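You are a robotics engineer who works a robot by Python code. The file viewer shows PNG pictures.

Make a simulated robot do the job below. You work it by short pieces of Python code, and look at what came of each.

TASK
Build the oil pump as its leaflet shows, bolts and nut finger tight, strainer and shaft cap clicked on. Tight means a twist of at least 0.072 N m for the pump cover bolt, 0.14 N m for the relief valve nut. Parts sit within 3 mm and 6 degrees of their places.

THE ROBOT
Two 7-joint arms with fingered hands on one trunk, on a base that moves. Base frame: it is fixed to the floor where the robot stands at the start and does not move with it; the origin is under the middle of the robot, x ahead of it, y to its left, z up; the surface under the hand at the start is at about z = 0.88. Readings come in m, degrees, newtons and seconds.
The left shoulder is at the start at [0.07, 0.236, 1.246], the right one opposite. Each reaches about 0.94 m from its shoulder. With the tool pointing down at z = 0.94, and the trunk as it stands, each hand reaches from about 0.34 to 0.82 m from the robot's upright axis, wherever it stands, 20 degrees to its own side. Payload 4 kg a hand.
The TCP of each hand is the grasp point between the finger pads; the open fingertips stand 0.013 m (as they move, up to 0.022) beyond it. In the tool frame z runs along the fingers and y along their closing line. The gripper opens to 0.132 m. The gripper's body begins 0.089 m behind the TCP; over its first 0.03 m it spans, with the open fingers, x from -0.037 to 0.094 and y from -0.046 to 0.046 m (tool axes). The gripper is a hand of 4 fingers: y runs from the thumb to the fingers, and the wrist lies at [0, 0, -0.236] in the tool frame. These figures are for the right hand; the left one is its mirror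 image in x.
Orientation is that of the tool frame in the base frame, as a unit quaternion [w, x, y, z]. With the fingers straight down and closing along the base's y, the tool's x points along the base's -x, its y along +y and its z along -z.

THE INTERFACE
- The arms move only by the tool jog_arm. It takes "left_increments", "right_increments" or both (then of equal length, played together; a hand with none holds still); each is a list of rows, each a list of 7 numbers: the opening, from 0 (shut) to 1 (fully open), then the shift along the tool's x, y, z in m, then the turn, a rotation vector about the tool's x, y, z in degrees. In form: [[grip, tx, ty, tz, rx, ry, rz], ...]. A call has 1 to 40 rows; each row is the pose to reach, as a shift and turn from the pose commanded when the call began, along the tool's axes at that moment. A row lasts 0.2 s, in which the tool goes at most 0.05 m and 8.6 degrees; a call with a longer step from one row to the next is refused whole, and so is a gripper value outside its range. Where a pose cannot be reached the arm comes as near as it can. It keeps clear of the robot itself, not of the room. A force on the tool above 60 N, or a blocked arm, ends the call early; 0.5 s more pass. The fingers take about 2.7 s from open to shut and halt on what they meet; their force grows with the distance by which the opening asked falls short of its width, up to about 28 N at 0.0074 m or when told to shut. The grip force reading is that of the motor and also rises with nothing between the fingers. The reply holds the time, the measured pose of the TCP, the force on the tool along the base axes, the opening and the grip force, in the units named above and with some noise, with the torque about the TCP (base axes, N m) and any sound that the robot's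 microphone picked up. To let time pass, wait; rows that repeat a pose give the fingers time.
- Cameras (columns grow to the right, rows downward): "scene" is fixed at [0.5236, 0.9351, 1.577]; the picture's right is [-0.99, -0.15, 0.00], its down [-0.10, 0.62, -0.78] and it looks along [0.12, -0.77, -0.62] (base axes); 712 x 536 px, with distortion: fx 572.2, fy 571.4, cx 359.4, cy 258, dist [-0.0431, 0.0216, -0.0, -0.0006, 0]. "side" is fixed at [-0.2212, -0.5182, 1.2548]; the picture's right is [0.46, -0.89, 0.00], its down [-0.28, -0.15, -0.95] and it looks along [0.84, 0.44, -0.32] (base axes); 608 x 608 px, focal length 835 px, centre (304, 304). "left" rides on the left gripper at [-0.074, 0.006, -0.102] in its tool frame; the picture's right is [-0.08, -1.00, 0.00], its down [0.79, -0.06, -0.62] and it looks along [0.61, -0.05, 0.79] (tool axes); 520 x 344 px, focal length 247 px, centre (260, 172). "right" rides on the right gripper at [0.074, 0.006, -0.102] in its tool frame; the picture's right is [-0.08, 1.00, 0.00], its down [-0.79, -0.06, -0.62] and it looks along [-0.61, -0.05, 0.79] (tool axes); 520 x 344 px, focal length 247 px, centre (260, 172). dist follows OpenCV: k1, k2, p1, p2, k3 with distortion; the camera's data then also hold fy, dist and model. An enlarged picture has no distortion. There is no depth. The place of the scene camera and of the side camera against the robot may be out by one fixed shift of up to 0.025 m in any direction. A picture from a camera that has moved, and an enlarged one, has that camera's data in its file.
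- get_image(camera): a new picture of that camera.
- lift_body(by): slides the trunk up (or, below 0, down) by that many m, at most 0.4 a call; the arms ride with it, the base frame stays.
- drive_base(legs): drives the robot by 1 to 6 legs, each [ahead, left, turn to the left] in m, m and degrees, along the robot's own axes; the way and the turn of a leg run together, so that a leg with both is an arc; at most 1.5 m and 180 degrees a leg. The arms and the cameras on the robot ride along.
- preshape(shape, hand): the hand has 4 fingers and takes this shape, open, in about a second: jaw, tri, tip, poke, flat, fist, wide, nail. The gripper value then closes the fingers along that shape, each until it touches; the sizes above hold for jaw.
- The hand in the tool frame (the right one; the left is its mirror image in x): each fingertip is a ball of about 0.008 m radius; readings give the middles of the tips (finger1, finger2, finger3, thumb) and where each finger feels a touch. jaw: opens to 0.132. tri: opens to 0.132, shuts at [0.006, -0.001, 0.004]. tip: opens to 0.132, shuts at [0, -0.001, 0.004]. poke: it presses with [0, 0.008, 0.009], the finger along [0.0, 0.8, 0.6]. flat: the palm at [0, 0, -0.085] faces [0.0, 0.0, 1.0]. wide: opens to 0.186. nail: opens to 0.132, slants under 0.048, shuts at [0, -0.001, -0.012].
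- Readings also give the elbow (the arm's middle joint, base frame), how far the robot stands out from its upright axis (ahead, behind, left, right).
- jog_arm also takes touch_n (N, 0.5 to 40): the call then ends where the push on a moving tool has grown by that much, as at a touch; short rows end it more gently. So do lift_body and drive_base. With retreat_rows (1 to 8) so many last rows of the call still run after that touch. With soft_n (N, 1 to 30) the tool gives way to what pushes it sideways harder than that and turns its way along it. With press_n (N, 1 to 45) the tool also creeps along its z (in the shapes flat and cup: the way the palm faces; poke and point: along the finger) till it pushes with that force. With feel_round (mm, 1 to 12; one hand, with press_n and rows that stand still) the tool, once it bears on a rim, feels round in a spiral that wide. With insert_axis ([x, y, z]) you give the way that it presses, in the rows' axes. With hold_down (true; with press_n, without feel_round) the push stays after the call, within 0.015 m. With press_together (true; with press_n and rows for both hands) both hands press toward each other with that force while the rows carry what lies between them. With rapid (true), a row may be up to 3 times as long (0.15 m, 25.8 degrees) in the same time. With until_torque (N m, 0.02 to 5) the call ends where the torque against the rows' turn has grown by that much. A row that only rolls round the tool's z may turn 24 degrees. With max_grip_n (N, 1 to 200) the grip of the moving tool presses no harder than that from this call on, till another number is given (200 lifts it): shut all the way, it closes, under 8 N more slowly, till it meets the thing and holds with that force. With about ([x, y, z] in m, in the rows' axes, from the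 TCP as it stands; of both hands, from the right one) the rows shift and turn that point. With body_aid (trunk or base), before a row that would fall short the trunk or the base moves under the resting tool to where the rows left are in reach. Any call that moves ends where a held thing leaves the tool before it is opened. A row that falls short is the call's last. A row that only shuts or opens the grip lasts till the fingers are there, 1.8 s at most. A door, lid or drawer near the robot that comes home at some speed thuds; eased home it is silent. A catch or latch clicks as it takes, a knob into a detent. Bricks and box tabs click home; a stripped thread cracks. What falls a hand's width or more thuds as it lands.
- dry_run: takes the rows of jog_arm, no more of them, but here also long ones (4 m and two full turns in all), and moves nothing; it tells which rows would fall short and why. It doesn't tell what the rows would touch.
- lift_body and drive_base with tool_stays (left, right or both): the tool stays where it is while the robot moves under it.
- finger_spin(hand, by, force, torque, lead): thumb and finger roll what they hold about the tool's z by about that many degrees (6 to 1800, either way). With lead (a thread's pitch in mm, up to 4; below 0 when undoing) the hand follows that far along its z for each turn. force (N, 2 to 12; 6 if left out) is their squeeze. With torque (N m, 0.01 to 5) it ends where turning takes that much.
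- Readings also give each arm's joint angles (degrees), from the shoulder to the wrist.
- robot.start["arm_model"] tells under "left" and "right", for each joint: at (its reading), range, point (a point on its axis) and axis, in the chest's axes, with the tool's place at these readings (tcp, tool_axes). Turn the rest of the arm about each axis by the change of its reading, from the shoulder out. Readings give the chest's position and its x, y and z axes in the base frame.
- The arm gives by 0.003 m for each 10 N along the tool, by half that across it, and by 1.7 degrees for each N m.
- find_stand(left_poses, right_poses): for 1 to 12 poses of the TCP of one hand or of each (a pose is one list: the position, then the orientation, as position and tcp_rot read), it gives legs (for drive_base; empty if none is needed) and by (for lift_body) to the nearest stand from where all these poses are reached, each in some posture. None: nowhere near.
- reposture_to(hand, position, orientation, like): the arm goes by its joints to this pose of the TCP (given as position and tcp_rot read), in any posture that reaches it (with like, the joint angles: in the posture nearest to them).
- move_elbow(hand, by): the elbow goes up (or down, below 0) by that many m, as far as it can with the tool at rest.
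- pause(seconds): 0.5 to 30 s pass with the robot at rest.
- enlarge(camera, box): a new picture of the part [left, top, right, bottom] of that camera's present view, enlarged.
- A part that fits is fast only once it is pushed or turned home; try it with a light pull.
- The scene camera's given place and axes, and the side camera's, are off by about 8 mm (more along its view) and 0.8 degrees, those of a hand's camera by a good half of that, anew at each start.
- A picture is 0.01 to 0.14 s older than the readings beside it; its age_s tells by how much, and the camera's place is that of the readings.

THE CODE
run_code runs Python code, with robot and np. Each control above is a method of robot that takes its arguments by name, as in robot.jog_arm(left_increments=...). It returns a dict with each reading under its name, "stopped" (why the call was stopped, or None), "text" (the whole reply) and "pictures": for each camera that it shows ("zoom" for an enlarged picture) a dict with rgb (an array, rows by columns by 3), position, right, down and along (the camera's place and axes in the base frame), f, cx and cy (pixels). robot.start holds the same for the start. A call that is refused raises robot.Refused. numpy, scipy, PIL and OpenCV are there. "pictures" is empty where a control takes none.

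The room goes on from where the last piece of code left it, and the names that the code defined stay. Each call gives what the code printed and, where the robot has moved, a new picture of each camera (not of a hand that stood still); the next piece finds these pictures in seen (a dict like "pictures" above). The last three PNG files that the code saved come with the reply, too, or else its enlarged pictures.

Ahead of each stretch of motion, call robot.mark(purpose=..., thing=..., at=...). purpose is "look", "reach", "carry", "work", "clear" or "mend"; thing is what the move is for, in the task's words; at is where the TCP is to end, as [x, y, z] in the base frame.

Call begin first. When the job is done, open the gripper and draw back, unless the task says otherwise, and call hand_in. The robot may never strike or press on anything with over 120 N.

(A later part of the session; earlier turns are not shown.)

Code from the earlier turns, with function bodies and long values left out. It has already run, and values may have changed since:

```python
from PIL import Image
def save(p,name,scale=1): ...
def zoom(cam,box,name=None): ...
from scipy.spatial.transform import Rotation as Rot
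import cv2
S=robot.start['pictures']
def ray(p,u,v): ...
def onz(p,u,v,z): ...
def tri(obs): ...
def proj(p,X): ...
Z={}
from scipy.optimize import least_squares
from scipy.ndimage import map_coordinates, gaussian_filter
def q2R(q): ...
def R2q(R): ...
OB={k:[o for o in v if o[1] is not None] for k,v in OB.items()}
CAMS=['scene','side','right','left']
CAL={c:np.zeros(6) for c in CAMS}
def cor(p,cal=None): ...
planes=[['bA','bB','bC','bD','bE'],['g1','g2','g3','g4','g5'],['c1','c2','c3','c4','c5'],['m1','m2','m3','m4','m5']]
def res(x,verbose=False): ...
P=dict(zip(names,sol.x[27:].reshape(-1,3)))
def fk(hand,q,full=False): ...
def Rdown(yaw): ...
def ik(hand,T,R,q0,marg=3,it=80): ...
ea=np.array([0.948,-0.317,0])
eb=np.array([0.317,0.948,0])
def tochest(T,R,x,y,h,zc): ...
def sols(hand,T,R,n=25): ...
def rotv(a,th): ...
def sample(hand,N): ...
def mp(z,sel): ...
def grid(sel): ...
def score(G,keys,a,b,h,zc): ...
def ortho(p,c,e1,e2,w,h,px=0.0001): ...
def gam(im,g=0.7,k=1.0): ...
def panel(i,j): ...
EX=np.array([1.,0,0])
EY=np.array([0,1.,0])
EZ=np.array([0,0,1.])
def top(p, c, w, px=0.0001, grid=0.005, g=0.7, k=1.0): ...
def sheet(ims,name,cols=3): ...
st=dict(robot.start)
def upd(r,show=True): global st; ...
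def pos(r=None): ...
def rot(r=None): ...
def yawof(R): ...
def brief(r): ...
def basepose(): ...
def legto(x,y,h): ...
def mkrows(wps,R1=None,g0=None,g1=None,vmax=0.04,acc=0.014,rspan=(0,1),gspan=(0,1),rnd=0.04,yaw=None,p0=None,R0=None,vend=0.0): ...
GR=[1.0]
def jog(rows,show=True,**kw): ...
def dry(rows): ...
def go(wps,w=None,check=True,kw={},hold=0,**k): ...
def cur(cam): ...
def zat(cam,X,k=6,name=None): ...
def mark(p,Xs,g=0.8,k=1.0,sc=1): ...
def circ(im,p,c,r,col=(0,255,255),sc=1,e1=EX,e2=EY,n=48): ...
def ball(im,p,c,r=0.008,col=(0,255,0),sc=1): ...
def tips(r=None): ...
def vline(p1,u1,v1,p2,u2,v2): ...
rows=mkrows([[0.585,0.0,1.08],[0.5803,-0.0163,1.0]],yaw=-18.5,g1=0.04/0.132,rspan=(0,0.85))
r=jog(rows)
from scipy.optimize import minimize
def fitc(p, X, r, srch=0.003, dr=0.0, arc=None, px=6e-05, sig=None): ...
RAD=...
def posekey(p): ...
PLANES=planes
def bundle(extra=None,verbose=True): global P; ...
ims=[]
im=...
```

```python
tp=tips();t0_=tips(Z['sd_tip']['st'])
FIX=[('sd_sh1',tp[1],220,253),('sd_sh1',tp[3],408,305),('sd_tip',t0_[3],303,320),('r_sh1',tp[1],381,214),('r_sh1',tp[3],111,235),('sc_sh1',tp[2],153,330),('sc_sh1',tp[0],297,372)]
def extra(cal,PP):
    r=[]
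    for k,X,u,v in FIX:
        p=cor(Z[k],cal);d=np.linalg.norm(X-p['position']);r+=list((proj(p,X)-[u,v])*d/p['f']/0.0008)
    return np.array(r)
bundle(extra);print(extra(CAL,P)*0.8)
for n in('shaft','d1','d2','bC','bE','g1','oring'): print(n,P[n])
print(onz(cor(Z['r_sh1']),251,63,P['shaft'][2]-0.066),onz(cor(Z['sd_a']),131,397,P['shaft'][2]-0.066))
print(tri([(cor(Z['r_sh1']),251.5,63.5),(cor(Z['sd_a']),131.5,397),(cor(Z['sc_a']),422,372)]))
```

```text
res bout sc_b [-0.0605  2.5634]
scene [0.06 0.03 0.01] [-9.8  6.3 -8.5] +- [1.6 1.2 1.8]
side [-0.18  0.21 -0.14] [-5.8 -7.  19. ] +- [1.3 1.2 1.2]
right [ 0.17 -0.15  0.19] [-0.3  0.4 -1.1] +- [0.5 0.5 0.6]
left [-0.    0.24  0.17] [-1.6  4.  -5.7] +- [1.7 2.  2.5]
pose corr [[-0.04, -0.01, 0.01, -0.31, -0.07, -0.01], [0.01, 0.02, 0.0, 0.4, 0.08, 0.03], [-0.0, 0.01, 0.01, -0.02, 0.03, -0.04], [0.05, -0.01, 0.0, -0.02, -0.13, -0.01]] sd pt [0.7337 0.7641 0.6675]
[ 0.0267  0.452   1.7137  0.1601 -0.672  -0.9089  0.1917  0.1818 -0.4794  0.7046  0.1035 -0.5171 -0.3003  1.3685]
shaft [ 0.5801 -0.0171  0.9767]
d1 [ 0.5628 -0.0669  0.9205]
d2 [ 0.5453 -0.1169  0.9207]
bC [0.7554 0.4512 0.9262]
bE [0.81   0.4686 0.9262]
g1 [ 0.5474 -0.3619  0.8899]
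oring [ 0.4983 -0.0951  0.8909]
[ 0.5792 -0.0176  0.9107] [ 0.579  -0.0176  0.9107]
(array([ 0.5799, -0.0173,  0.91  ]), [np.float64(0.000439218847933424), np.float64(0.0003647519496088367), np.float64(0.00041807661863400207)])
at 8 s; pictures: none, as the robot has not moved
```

```python
def go(wps,w=None,check=True,kw={},hold=0,**k):
    rows=mkrows(wps,g1=None if w is None else w/0.132,**k);rows+=[rows[-1]]*hold
    if check and len(rows)>6:
        t=dry(rows)
        if not t.startswith('every row'): raise RuntimeError('DRY: '+t)
    return jog(rows,**kw)
def grip(w,n=None,reps=1,**kw):
    if n: kw['max_grip_n']=n
    return jog([[w/0.132,0,0,0,0,0,0]]*reps,**kw)
def tcp_for(X,yaw,off):
    # TCP position that puts tool-frame point off at X
    return np.array(X,float)-Rdown(yaw)@np.array(off,float)
g=tcp_for([0.5800,-0.0171,0.962],-18.5,[-0.0003,-0.0016,0.0045])
robot.mark(purpose='reach',thing='drive shaft',at=g.tolist())
go([g+[0,0,0.02],g],w=0.022,yaw=-18.5,acc=0.008)
print(pos()-g)
Z['tmp']=zat('right',pos()-[0,0,0.0],3);z2=zat('side',pos(),6)
ims=[]
for z in(Z['tmp'],z2):
    im=mark(z,[P['shaft'],[0.58,-0.0171,0.962]],0.6)
    for t in tips(): ball(im,z,t)
    ims.append(im)
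sheet(ims,'c.png',2)
```

```text
t 9.0 p [ 0.5788 -0.0161  0.9662] yaw -18.5 tilt [-0.02 -0.11] F [-0.3, -0.3, 0.5] w 0.0218 gf 0.1 | stop: None
    ["right joints allow a turn about the tool's z of: [100.0, -240.0]"]
[-0.0014 -0.0006 -0.0003]
at 9 s; pictures: scene, right, side, c.png
```

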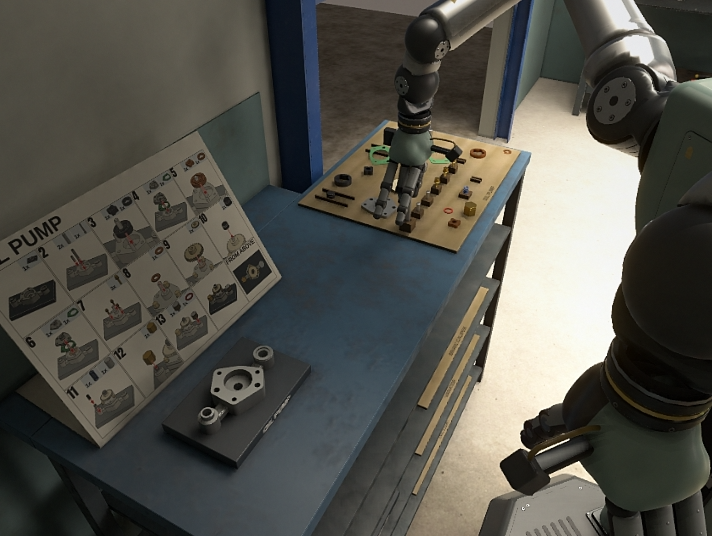

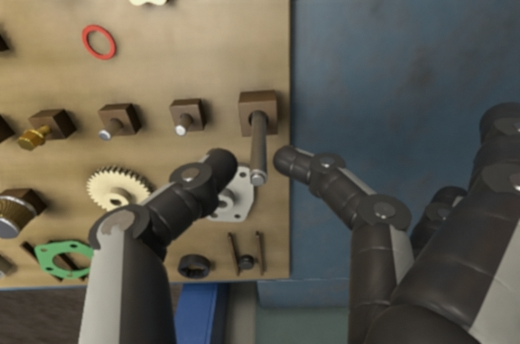

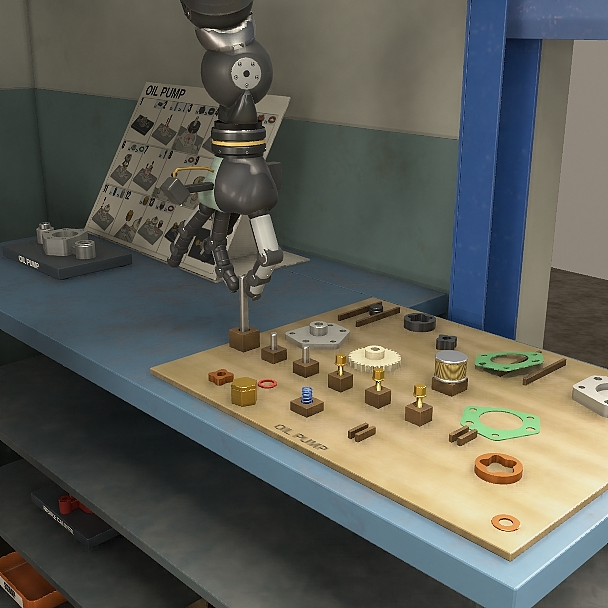

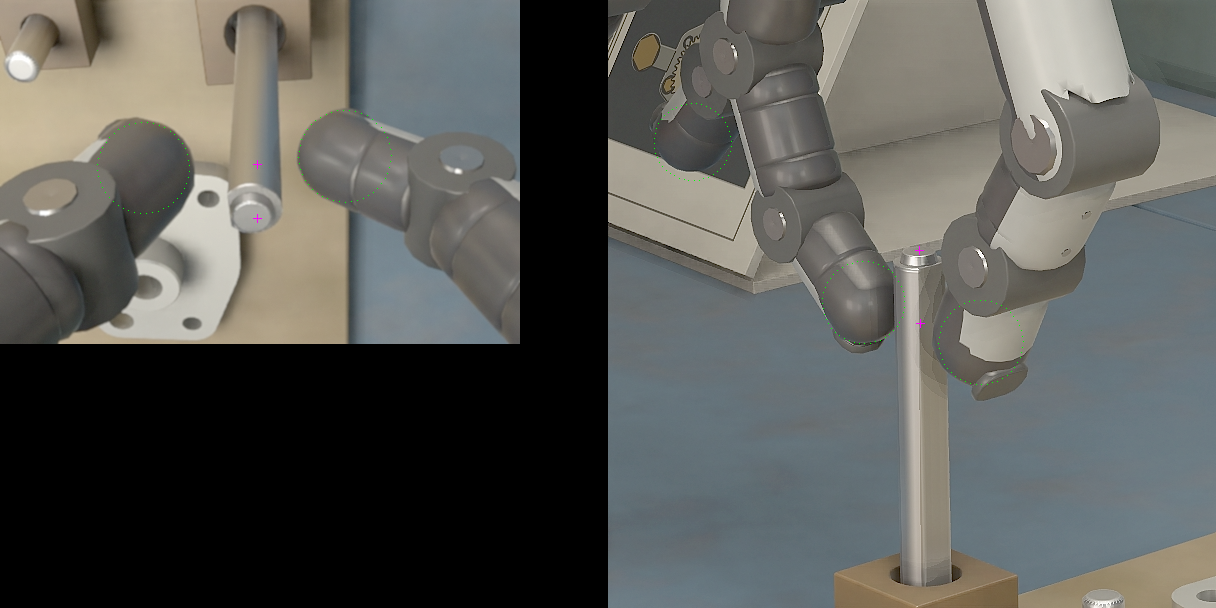

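```python
def dl(d): return [float(v) for v in rot().T@np.array(d,float)]
d=dl([0.002,0.0008,0])
r=jog([[0.018/0.132]+d+[0,0,0],[0.016/0.132]+d+[0,0,0],[0]+d+[0,0,0],[0]+d+[0,0,0]],max_grip_n=12)
print(r['right_fingertips'])
def look(X=None,cams=('right','side'),pts=(),ks=None,name='c.png',balls=True,g=0.6,circs=()):
    X=pos() if X is None else np.array(X);ims=[];out={}
    for c in cams:
        z=zat(c,X,(ks or {}).get(c,3 if c=='right' else 6));out[c]=z
        s=1.5 if c=='right' else 1
        im=mark(z,pts,g if c!='right' else 0.8,sc=s)
        if balls:
            for t in tips()[[1,3]]: ball(im,z,t,sc=s)
        for cc,rr in circs: circ(im,z,cc,rr,sc=s)
        ims.append(im)
    Hh=max(i.shape[0] for i in ims)
    Image.fromarray(np.hstack([np.pad(i,((0,Hh-i.shape[0]),(0,0),(0,0))) for i in ims])).save(name)
    return out
L_=look(pts=[P['shaft']])
```

```text
t 11.0 p [ 0.5796 -0.0147  0.9659] yaw -18.5 tilt [-0.02 -0.11] F [0.1, 0.4, 0.5] w 0.0058 gf 12.1 | stop: None
    ['left_mean force: [-0.02, 0.04, -0.26]', 'right_mean force: [0.11, 0.0, 0.19]', 'right_touch: [-, [0.0005, 0.0034, 0.0046], -, [-0.0005, -0.0049, 0.0026]]', "right joints allow a turn about the tool's z of: [100.0, -240.0]"]
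[[0.0227, 0.0891, -0.0009], [-0.0005, 0.008, 0.0046], [-0.0231, 0.0887, -0.0021], [-0.0005, -0.0126, 0.0032]]
at 11 s; pictures: scene, right, side, c.png
```

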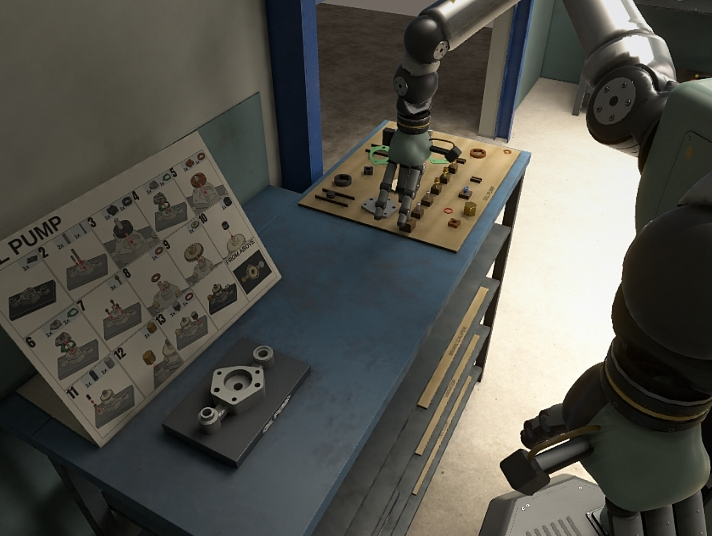

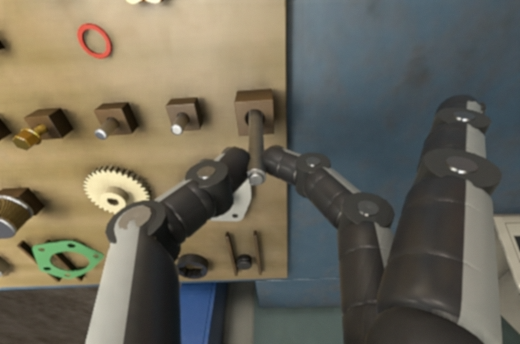

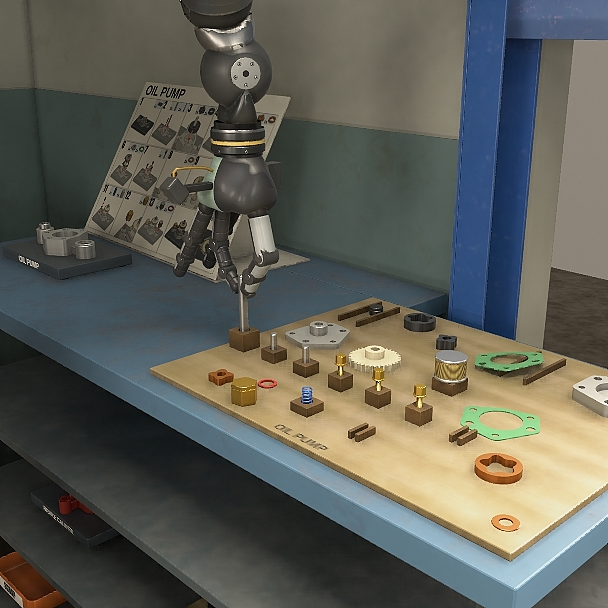

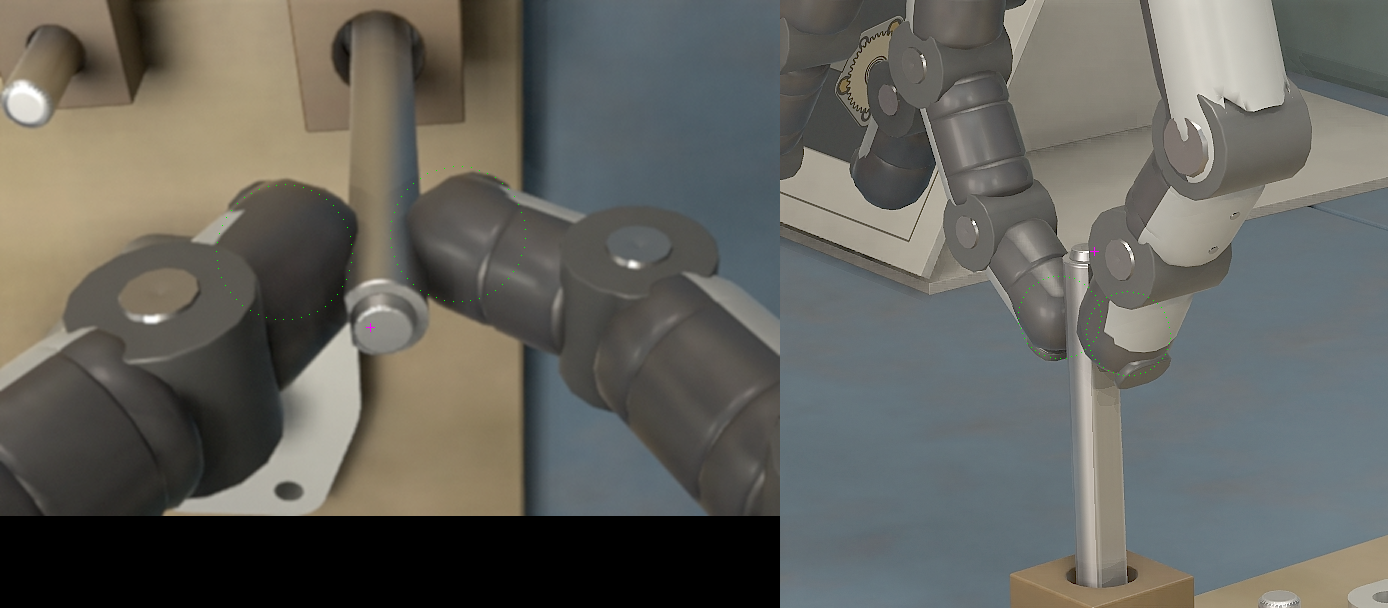

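```python
Xh,e=tri([(cor(Z['sc_body']),351,286),(cor(Z['r_body1']),260,156)]);print(Xh,e)
for k in('sc_body','r_body1'): print(fitc(Z[k],Xh,0.0066,0.001,0.0004))
print('bolt centre',(P['bA']+P['bB']+P['bD'])/3,'boss mid',(P['bRel']+P['bStr'])/2)
BC=(P['bA']+P['bB']+P['bD'])/3
HB=65
def turn(h,show=True):
    b=basepose()
    return upd(robot.drive_base(legs=[[0.0,0.0,float(h-b[2])]]),show)
robot.mark(purpose='carry',thing='drive shaft',at=[float(BC[0]),float(BC[1]),0.972])
p=pos()
go([p+[0,0,0.05],p+[0.02,0.005,0.075]],acc=0.008,rnd=0.02)
turn(HB);print(basepose())
g=tcp_for([BC[0],BC[1],1.0],-18.5,[0,0,0])+[0,0,0.014]
go([g+[0,0,0.022],g],yaw=-18.5,rspan=(0,0.85),rnd=0.02)
print(pos()-g,st['right_joint angles'])
L_=look(X=BC+[0,0,0.03],pts=[P[k] for k in('bA','bB','bC','bD','bE')]+[Xh],ks={'right':2.5,'side':5})
```

```text
[0.7865 0.4492 0.9146] [np.float64(0.00011388818781104413), np.float64(0.00011388818781139184)]
(array([0.7862, 0.4494, 0.9146]), np.float64(0.006775000000000001), np.float64(0.601571214806117))
(array([0.7867, 0.4493, 0.9146]), np.float64(0.0066), np.float64(0.27314936159702713))
bolt centre [0.7864 0.4491 0.9262] boss mid [0.7865 0.4499 0.9284]
t 12.9 p [ 0.6005 -0.0088  1.0396] yaw -18.5 tilt [-0.02 -0.11] F [1.1, -0.1, 0.5] w 0.0055 gf 12.2 | stop: None
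    ['right_touch: [-, [0.0006, 0.0024, 0.0051], -, [-0.0001, -0.0054, 0.0032]]', "right joints allow a turn about the tool's z of: [110.0, -240.0]"]
t 14.9 p [0.7021 0.3896 1.0395] yaw 20.5 tilt [-0.13  0.09] F [-0.3, 0.6, -0.7] w 0.0055 gf 12.1 | stop: None
    ['right_touch: [-, [-0.0001, 0.0035, 0.0046], -, [0.0003, -0.0051, 0.003]]']
[ 0.089   0.3359 66.5   ]
t 17.3 p [0.7872 0.4484 1.0137] yaw -18.4 tilt [0.15 0.21] F [0.1, 0.5, -0.4] w 0.0055 gf 12.3 | stop: None
    ['right_touch: [-, [-0.0005, 0.0033, 0.0043], -, [-0.0004, -0.0051, 0.0037]]', "right joints allow a turn about the tool's z of: [80.0, -290.0]"]
[ 0.0008 -0.0007 -0.0003] [-1.6, 118.8, -15.4, 100.3, -67.5, 25.2, 96.7]
at 17 s; pictures: scene, right, left, side, c.png
```

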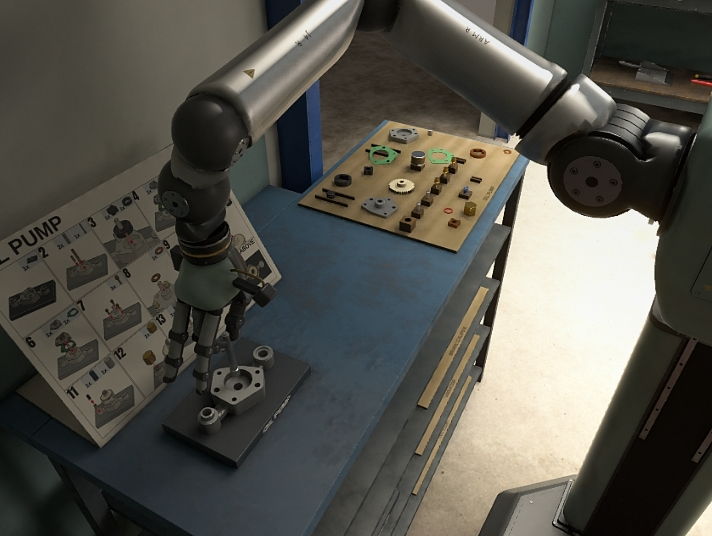

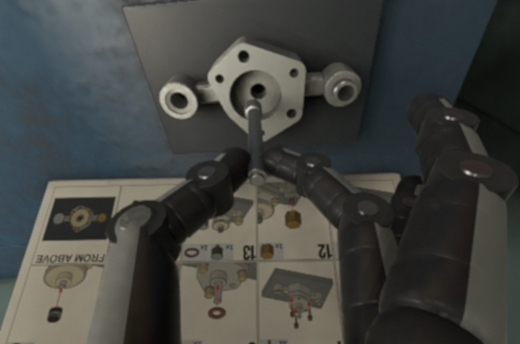

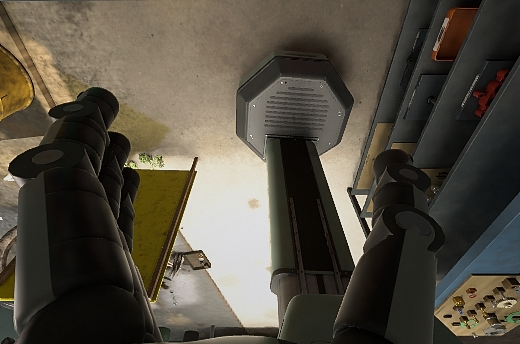

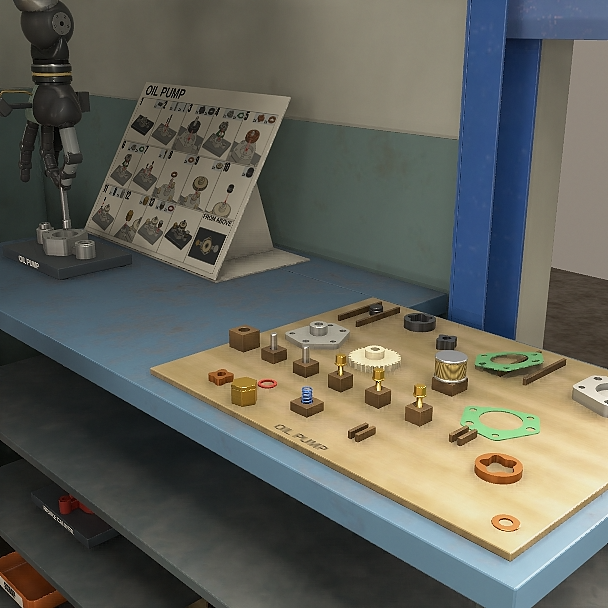

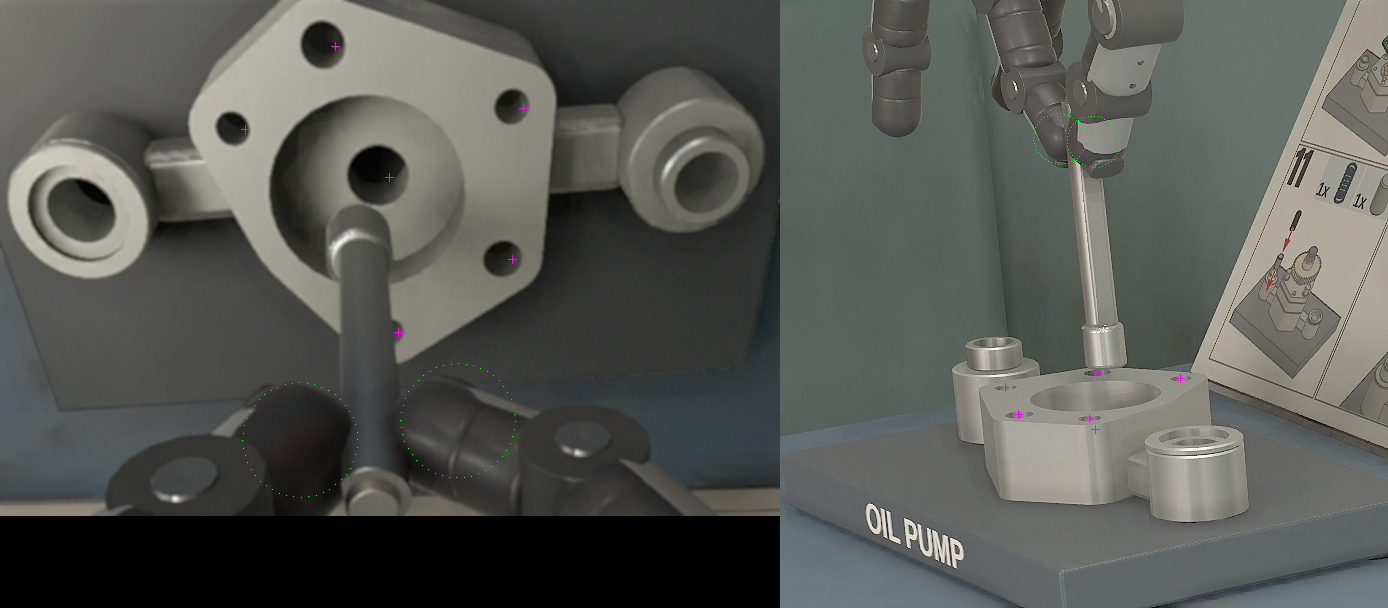

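```python
P['bS']=Xh.copy();RAD['bS']=0.0067
def reloc(z,names,srch=0.004,rot_=False,vb=True):
    # shift the hand camera so that known circles fit; returns picture with corrected place, and shift (world - reading)
    best=None;ds=[]
    for n in names:
        c,r_,s=fitc(z,P[n],RAD[n]-0.0001,srch,0.0);ds.append(P[n]-c)
    d=np.median(ds,0);z2=dict(z);z2['position']=np.array(z['position'])+d
    uv=[];X=[]
    for n in names:
        c,r_,s=fitc(z2,P[n],RAD[n]-0.0001,0.0007,0.0002);uv.append(proj(cor(z2),c));X.append(P[n])
    uv=np.array(uv);X=np.array(X)
    def mk(x):
        q=dict(z);q['position']=np.array(z['position'])+x[:3];Rm=Rot.from_rotvec(x[3:]).as_matrix()
        for a in('right','down','along'): q[a]=Rm@np.array(z[a])
        return q
    f=lambda x:np.r_[(proj(cor(mk(x)),X)-uv).ravel()/0.5,x[:2]/0.005,x[2]/0.0005,x[3:5]/np.radians(0.07),x[5]/np.radians(0.3)]
    s=least_squares(f,np.r_[d,0,0,0],loss='soft_l1',x_scale=0.001)
    if vb: print('reloc shift mm',(s.x[:3]*1000).round(2),'rot',np.degrees(s.x[3:]).round(2),'res px',np.abs(s.fun[:2*len(X)]*0.5).max().round(1))
    return mk(s.x),s.x
zr,xr=reloc(L_['right'],['bB','bC','bD','bE','bS','bRel'])
L2=look(X=BC+[0,0,0.035],cams=('scene','side'),balls=True,name='b.png')
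```

```text
reloc shift mm [ 1.41  2.03 -0.88] rot [ 0.    0.01 -0.09] res px 0.3
at 17 s; pictures: b.png
```

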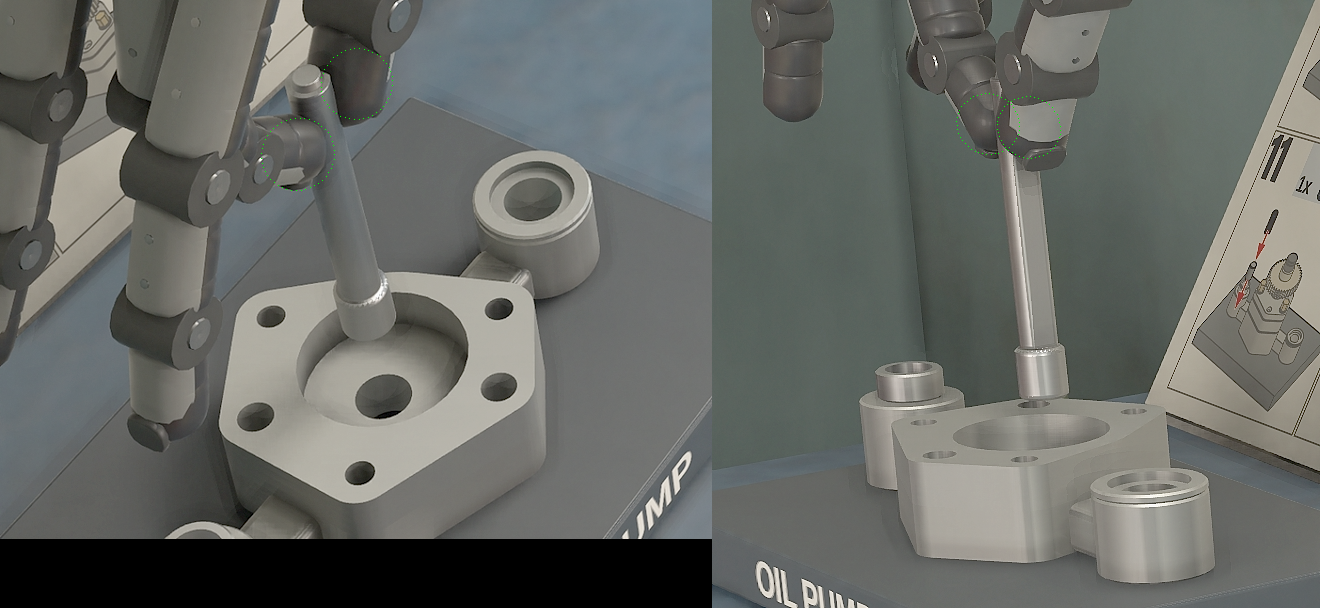

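```python
def gradmaps(p,sig=1.0):
    key='_g%.1f'%sig
    if key not in p:
        im=np.log(np.asarray(p['rgb']).astype(np.float32)+15)
        p[key]=(np.stack([gaussian_filter(im[...,c],sig,order=(0,1)) for c in range(3)],-1),np.stack([gaussian_filter(im[...,c],sig,order=(1,0)) for c in range(3)],-1))
    return p[key]
def edgescore(p,uv,nrm,sig=1.0):
    gx,gy=gradmaps(p,sig);u=(uv[:,0]-0.5).astype(np.float32)[None];v=(uv[:,1]-0.5).astype(np.float32)[None]
    g=np.stack([map_coordinates(gx[...,c],[v[0],u[0]],order=1)*nrm[:,0]+map_coordinates(gy[...,c],[v[0],u[0]],order=1)*nrm[:,1] for c in range(3)],-1)
    return np.sqrt(np.linalg.norm(g,axis=-1))
def silh(q,B,ax,segs,n=12):
    # segs: (s0,s1,r); silhouette points of cylinders about axis B+s*ax
    UV=[];N=[]
    for s0,s1,r in segs:
        C=B+np.linspace(s0,s1,n)[:,None]*ax;d=C-q['position'];e=np.cross(d,ax);e/=np.linalg.norm(e,axis=1)[:,None]
        for sg in(1,-1):
            a=proj(q,C+sg*r*e);b=proj(q,C+sg*(r+1e-4)*e);tn=a[-1]-a[0];tn/=np.linalg.norm(tn);UV.append(a);N.append(np.tile([-tn[1],tn[0]],(n,1)))
    return np.vstack(UV),np.vstack(N)
def axv(t): a=np.array([t[0],t[1],1.0]);return a/np.linalg.norm(a)
def fitcyl(views,B,tilt=(0,0),name='b.png',sc=2,pad=45,fixtilt=False):
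    # views: list of (pic,segs)
    B=np.array(B,float);Q=[cor(p) for p,_ in views];x=np.zeros(4);Ls=max(s[1] for _,sg in views for s in sg)
    def par(x): return B+[x[0]*1e-3,x[1]*1e-3,0],axv(np.array(tilt)+(0 if fixtilt else (x[2:]-x[:2])*1e-3/Ls))
    for sig in(2.5,1.0):
        f=lambda x:-sum(edgescore(p,*silh(q,*par(x),sg),sig).mean() for (p,sg),q in zip(views,Q))
        x=minimize(f,x,method='Nelder-Mead',options=dict(initial_simplex=x+np.vstack([np.zeros(4),0.25*sig*np.eye(4)]),xatol=0.01,fatol=1e-5)).x
    Bf,ax=par(x);ims=[]
    for (p,sg),q in zip(views,Q):
        im=mark(p,[Bf],0.6,sc=sc);uv,_=silh(q,Bf,ax,sg)
        for u,v in uv*sc-0.5: cv2.circle(im,(int(round(u)),int(round(v))),1,(0,255,0),-1)
        circ(im,p,Bf,sg[0][2],sc=sc)
        lo=np.maximum((uv.min(0)-pad)*sc,0).astype(int);hi=((uv.max(0)+pad)*sc).astype(int);ims.append(im[lo[1]:hi[1],lo[0]:hi[0]])
    Hh=max(i.shape[0] for i in ims)
    if name: Image.fromarray(np.hstack([np.pad(i,((0,Hh-i.shape[0]),(0,4),(0,0))) for i in ims])).save(name)
    return Bf,ax
c1,e1=tri([(cor(L2['scene']),362,292),(cor(L2['side']),327,349),(cor(zr),358/1.5,250/1.5)])
c2,e2=tri([(cor(L2['scene']),306,77),(cor(zr),375/1.5,505/1.5)])
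print(c1,np.round(e1,4),c2,np.round(e2,4))
ax=(c2-c1)/np.linalg.norm(c2-c1);print(ax,np.linalg.norm(c2-c1))
B=c1-ax*0.0135
Bf,axf=fitcyl([(L2['scene'],[(0.002,0.011,0.0062),(0.018,0.055,0.005)]),(L2['side'],[(0.002,0.011,0.0062)]),(zr,[(0.002,0.011,0.0062)])],B,ax[:2]/ax[2],sc=2)
print(Bf,axf,Bf-P['bS'])
```

```text
[0.7879 0.4449 0.9483] [0.0007 0.001  0.0011] [0.7899 0.4476 1.0231] [0.0002 0.0002]
[0.0259 0.036  0.999 ] 0.0749139643510241
[0.7886 0.4435 0.9348] [0.0021 0.0699 0.9975] [ 0.0021 -0.0057  0.0203]
at 17 s; pictures: b.png
```

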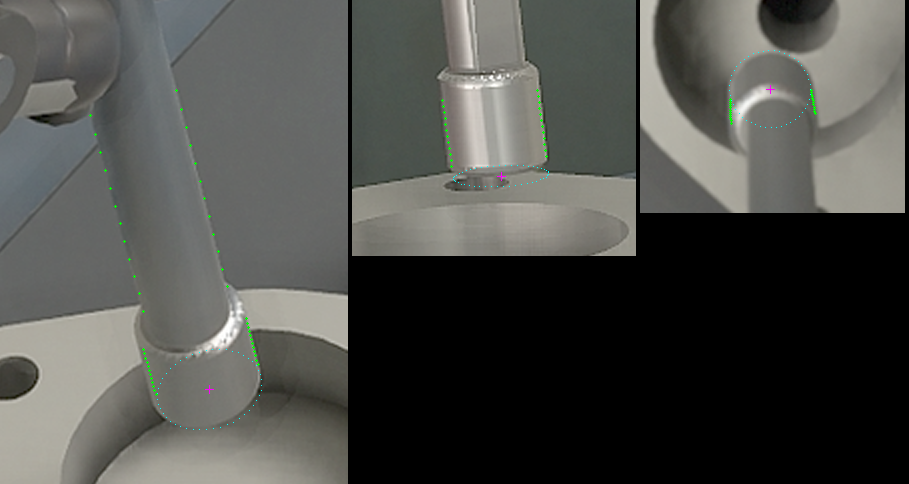

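```python
def apply(z,x):
    q=dict(z);q['position']=np.array(z['position'])+x[:3];Rm=Rot.from_rotvec(x[3:]).as_matrix()
    for a in('right','down','along'): q[a]=Rm@np.array(z[a])
    return q
zr2=apply(zat('right',pos()-[0,0,0.015],3.5),xr)
Bf,axf=fitcyl([(L2['scene'],[(0.002,0.011,0.0062),(0.018,0.055,0.005)]),(L2['side'],[(0.002,0.011,0.0062)]),(zr2,[(0.002,0.011,0.0062)])],B+[0,0,0.001],[0.01,0.05],sc=2,name=None)
print(Bf,axf)
ims=[]
for z,s in((zr2,2),(L2['scene'],2),(L2['side'],2)):
    im=mark(z,[Bf,Bf+axf*0.088],0.6,sc=s)
    for h,rr in((0,.0062),(.0125,.0062),(.085,.005),(.088,.003)): circ(im,z,Bf+axf*h,rr,sc=s,n=80)
    ims.append(im)
Image.fromarray(np.hstack([ims[0][:688,350:700],ims[1][60:748,520:850],ims[2][130:818,500:760]])).save('b.png')
```

```text
[0.7891 0.444  0.9358] [-0.002   0.0472  0.9989]
at 17 s; pictures: b.png
```

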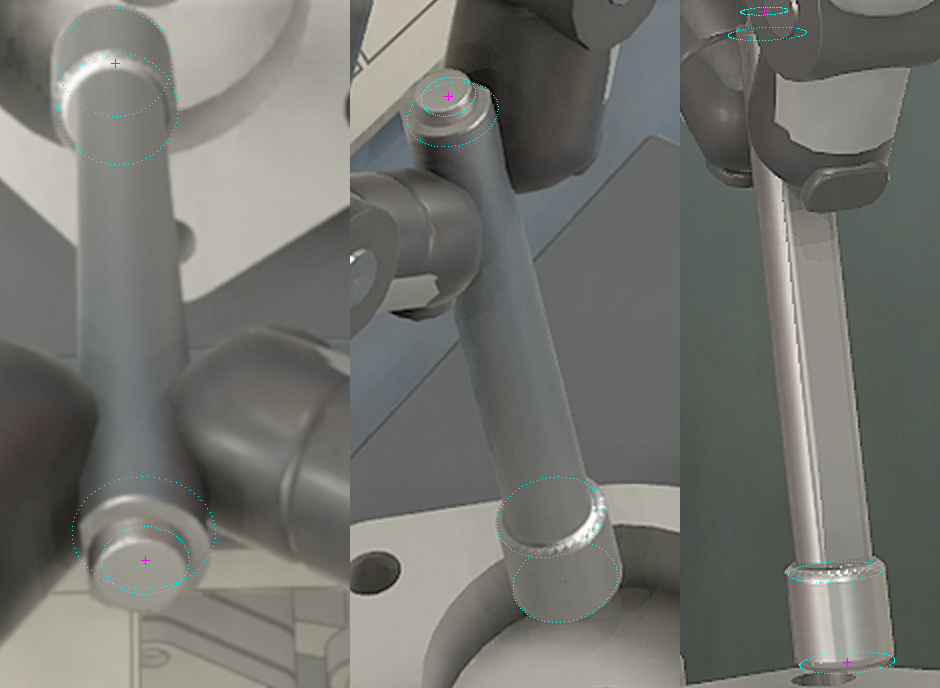

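```python
def align(Bw,ax,Tw,dyaw=0.0,shift=np.zeros(3)):
    ax=np.array(ax,float)/np.linalg.norm(ax);v=np.cross(ax,EZ);s=np.linalg.norm(v)
    Rc=Rot.from_euler('z',dyaw,degrees=True).as_matrix()@(Rot.from_rotvec(v/s*np.arcsin(s)).as_matrix() if s>1e-9 else np.eye(3))
    pw=pos()+shift[:3]
    return np.array(Tw)+Rc@(pw-np.array(Bw))-shift[:3],Rc@rot()
p1,R1=align(Bf,[0.004,0.045,1],P['bS']+[0,0,0.003],shift=xr)
print(p1-pos())
go([p1+[0,0,0.01],p1],R1=R1,rspan=(0,0.6),acc=0.005)
print(pos()-p1)
def views(X,names,kr=3.5,cams=('right','scene','side')):
    out={c:zat(c,X,kr if c=='right' else 6) for c in cams};x=np.zeros(6)
    if 'right' in out and names:
        _,x=reloc(zat('right',BC,2.5),names);out['right']=apply(out['right'],x)
    return out,x
V,xr=views(P['bS']+[0,0,0.045],['bB','bC','bD','bS','bRel'],3)
Bf,axf=fitcyl([(V['scene'],[(0.002,0.011,0.0062),(0.018,0.055,0.005)]),(V['side'],[(0.009,0.0115,0.0062)]),(V['right'],[(0.002,0.011,0.0062)])],P['bS']+[0,0,0.003],[0,0],sc=2,name=None)
print(Bf-P['bS'],axf)
def show(V,B,ax,rings,box=0.02,name='b.png',pts=(),sc=2,g=0.6):
    ims=[]
    for c,z in V.items():
        im=mark(z,list(pts)+[B],g,sc=sc);Xs=[]
        for h,rr in rings: circ(im,z,B+np.array(ax)*h,rr,sc=sc,n=72);Xs.append(B+np.array(ax)*h)
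        q=cor(z);uv=proj(q,np.array(Xs))*sc;pad=box*q['f']/np.linalg.norm(B-q['position'])*sc
        lo=np.maximum(uv.min(0)-pad,0).astype(int);hi=(uv.max(0)+pad).astype(int);ims.append(im[lo[1]:hi[1],lo[0]:hi[0]])
    Hh=max(i.shape[0] for i in ims)
    Image.fromarray(np.hstack([np.pad(i,((0,Hh-i.shape[0]),(0,4),(0,0))) for i in ims])).save(name)
show(V,P['bS']+[0,0,0.003],EZ,((0,.0062),(.0125,.0062),(.085,.005),(.088,.003)),0.015)
```

```text
[-0.0029  0.0017 -0.0181]
t 18.8 p [0.7847 0.4506 0.9958] yaw -18.5 tilt [0.31 2.62] F [-0.2, 0.2, -0.2] w 0.0055 gf 12.2 | stop: None
    ['right_touch: [-, [-0.0003, 0.0027, 0.0037], -, [0.0005, -0.0044, 0.0031]]', "right joints allow a turn about the tool's z of: [80.0, -290.0]"]
[0.0004 0.0005 0.0002]
reloc shift mm [ 1.48 -0.65  0.2 ] rot [ 0.01 -0.    0.04] res px 0.9
[0.0009 0.     0.003 ] [-0.0505  0.0254  0.9984]
at 19 s; pictures: scene, right, side, b.png
```

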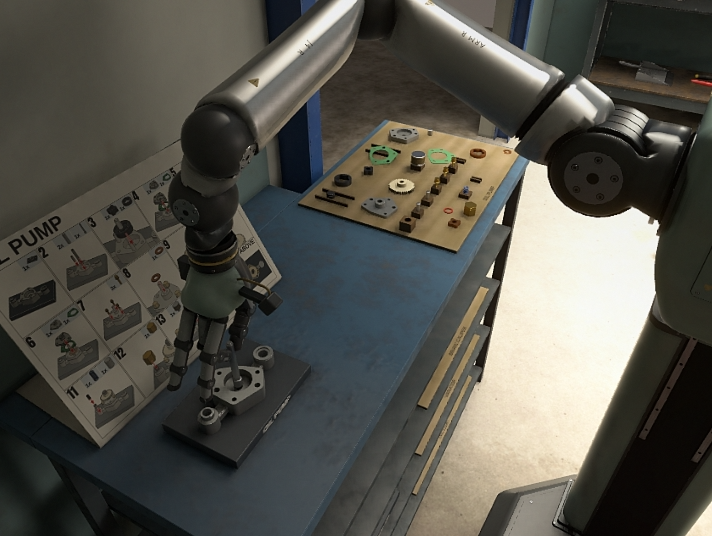

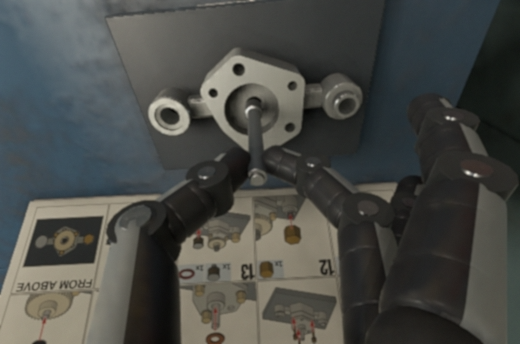

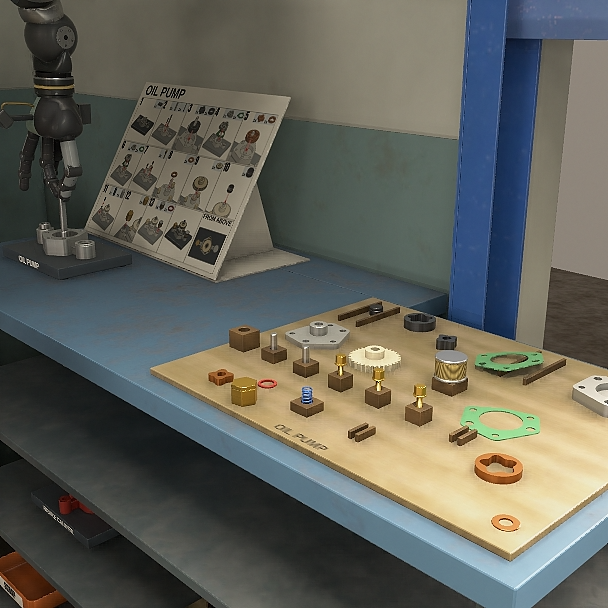

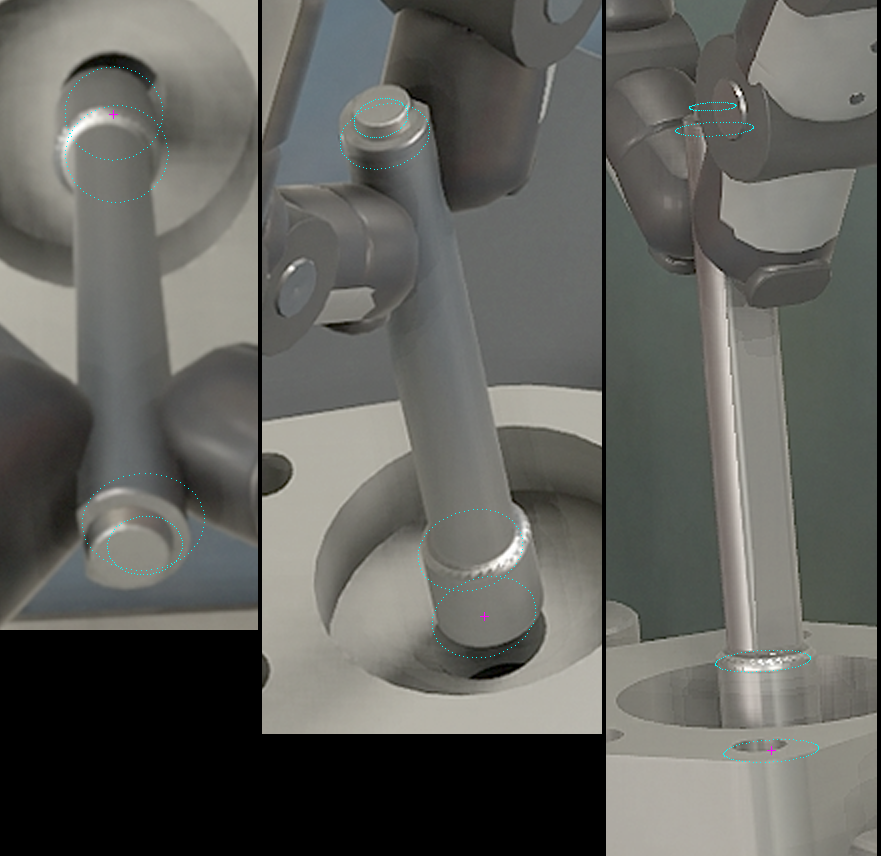

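```python
ps=[];fs=[]
for i in range(4):
    r=upd(robot.pause(seconds=0.5),False);ps.append(np.r_[pos(),np.degrees(rot()[:2,2]),yawof(rot())]);fs.append(r['right_ft_force'])
print(np.array(ps),fs)
def line(d,step,g=None,rz=0.0,pre=None):
    # straight rows along base-frame vector d (after optional first shift pre)
    g=GR[0] if g is None else g;d=np.array(d,float);p0=np.zeros(3) if pre is None else np.array(pre,float)
    n=max(1,int(np.ceil(np.linalg.norm(d)/step)));rows=[] if pre is None else [[g]+dl(p0)+[0,0,0]]*2
    return rows+[[g]+dl(p0+d*i/n)+[0,0,rz*i/n] for i in range(1,n+1)]
robot.mark(purpose='carry',thing='drive shaft',at=(pos()-[0,0,0.017]).tolist())
z0=pos()[2]
r=jog(line([0,0,-0.026],0.0015,pre=0.001*eb),touch_n=4);print(pos()[2]-z0)
V,xr=views(P['bS']+[0,0,0.04],['bB','bC','bD','bRel'],3)
show(V,P['bS']+[0,0,0.0035+pos()[2]-z0],EZ,((0,.0062),(.0125,.0062),(.085,.005),(.088,.003)),0.015)
```

```text
[[  0.7851   0.4508   0.9959   0.198    2.6366 -18.5436]
 [  0.7851   0.4509   0.996    0.198    2.6366 -18.5436]
 [  0.7851   0.4508   0.996    0.198    2.6366 -18.5436]
 [  0.7851   0.4508   0.9959   0.198    2.6366 -18.5436]] [[-0.5, 0.0, -1.0], [0.3, -0.2, 0.5], [0.0, 0.4, 0.1], [0.0, 0.1, -0.8]]
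t 23.0 p [0.7848 0.4515 0.9906] yaw -18.5 tilt [0.2  2.64] F [0.6, 0.0, 1.4] w 0.0055 gf 11.8 | stop: stopped in row 8 (right hand): the force on the tool changed by as much as was asked; the commanded pose now lies on the row's line, as far along as the tool got
    ['right_touch: [-, [-0.0006, 0.0034, 0.0031], -, [0.0, -0.0048, 0.003]]', "right joints allow a turn about the tool's z of: [80.0, -290.0]", "stopped in row 8 (right hand): the force on the tool changed by as much as was asked; the commanded pose now lies on the row's line, as far along as the tool got"]
-0.005299999999999971
reloc shift mm [ 1.06  0.45 -0.97] rot [ 0.    0.01 -0.06] res px 0.3
at 23 s; pictures: scene, right, side, b.png
```

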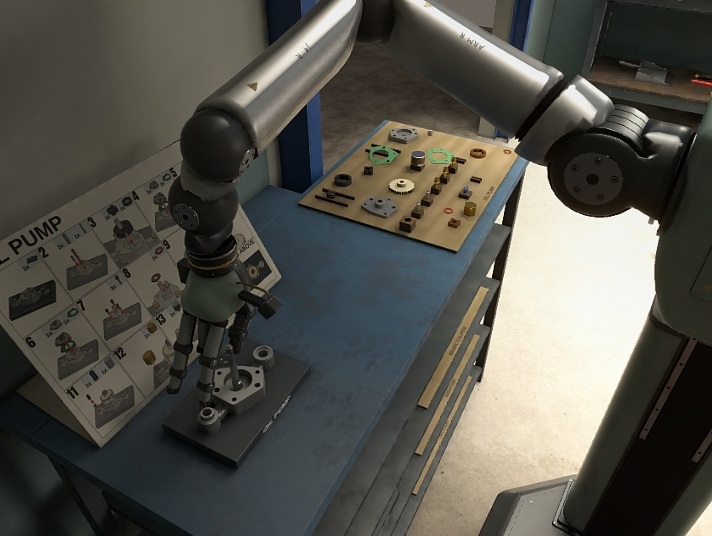

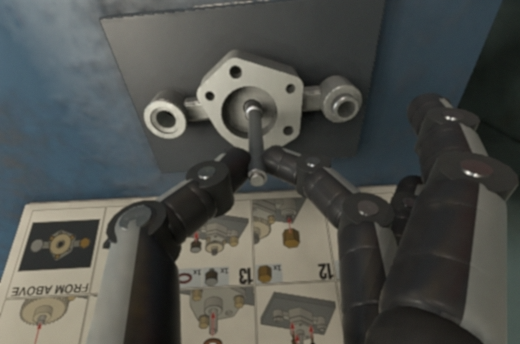

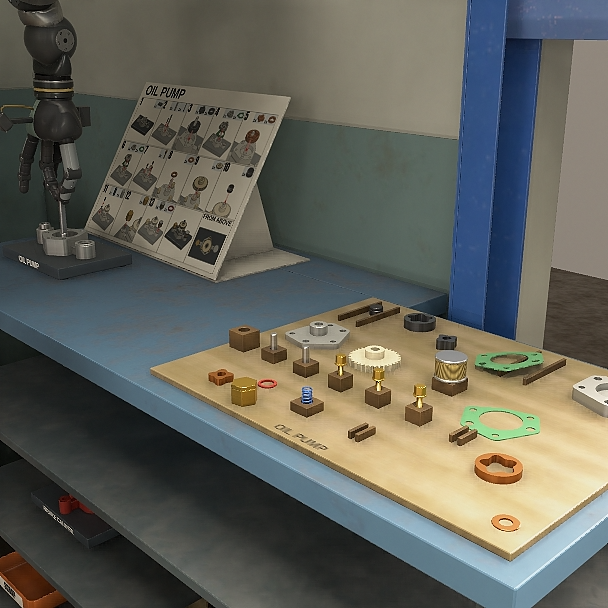

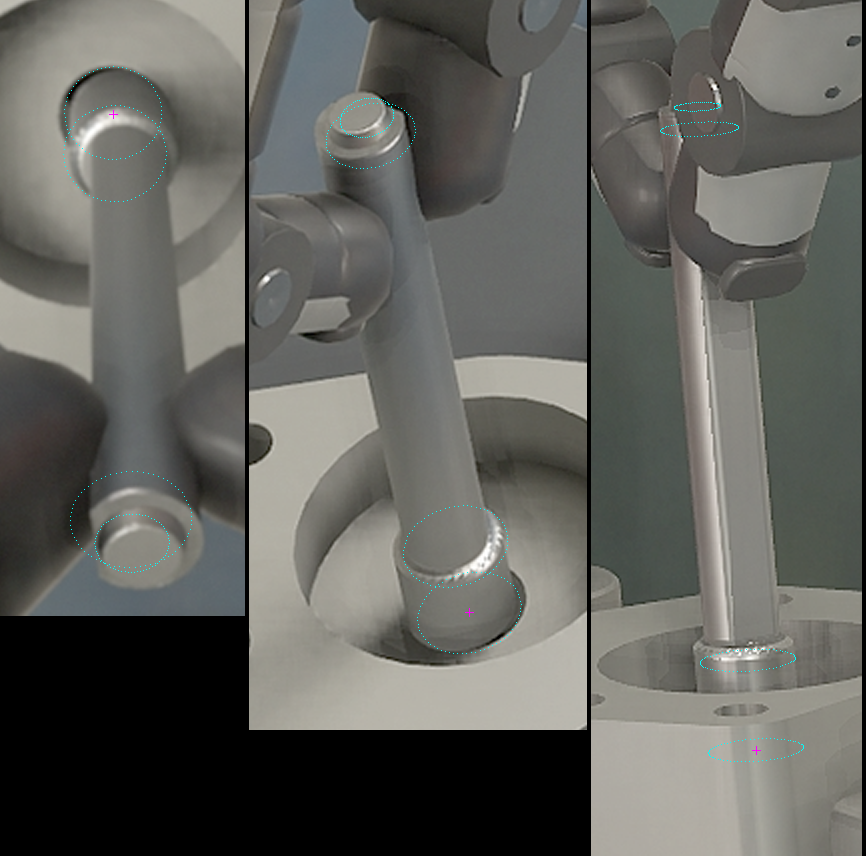

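```python
z0=pos()[2]
r=jog(line([0,0,-0.022],0.0012,pre=-0.001*eb-0.0004*ea+[0,0,0.0008]),touch_n=4);print(pos()[2]-z0)
V,xr=views(P['bS']+[0,0,0.04],['bB','bC','bD','bRel'],3)
show(V,P['bS']+[0,0,pos()[2]-z0],EZ,((0,.0062),(.0125,.0062),(.085,.005),(.088,.003)),0.015)
```

```text
t 24.7 p [0.7844 0.4519 0.9905] yaw -18.5 tilt [0.2  2.64] F [0.0, 1.2, 1.2] w 0.0056 gf 12.0 | stop: stopped in row 6 (right hand): the force on the tool changed by as much as was asked; the commanded pose now lies on the row's line, as far along as the tool got
    ['right_touch: [-, [-0.0004, 0.004, 0.0053], -, [0.0006, -0.0047, 0.0024]]', "right joints allow a turn about the tool's z of: [80.0, -290.0]", "stopped in row 6 (right hand): the force on the tool changed by as much as was asked; the commanded pose now lies on the row's line, as far along as the tool got"]
-9.999999999998899e-05
reloc shift mm [ 1.01  0.29 -0.84] rot [ 0.    0.01 -0.06] res px 0.3
at 25 s; pictures: scene, side, b.png
```

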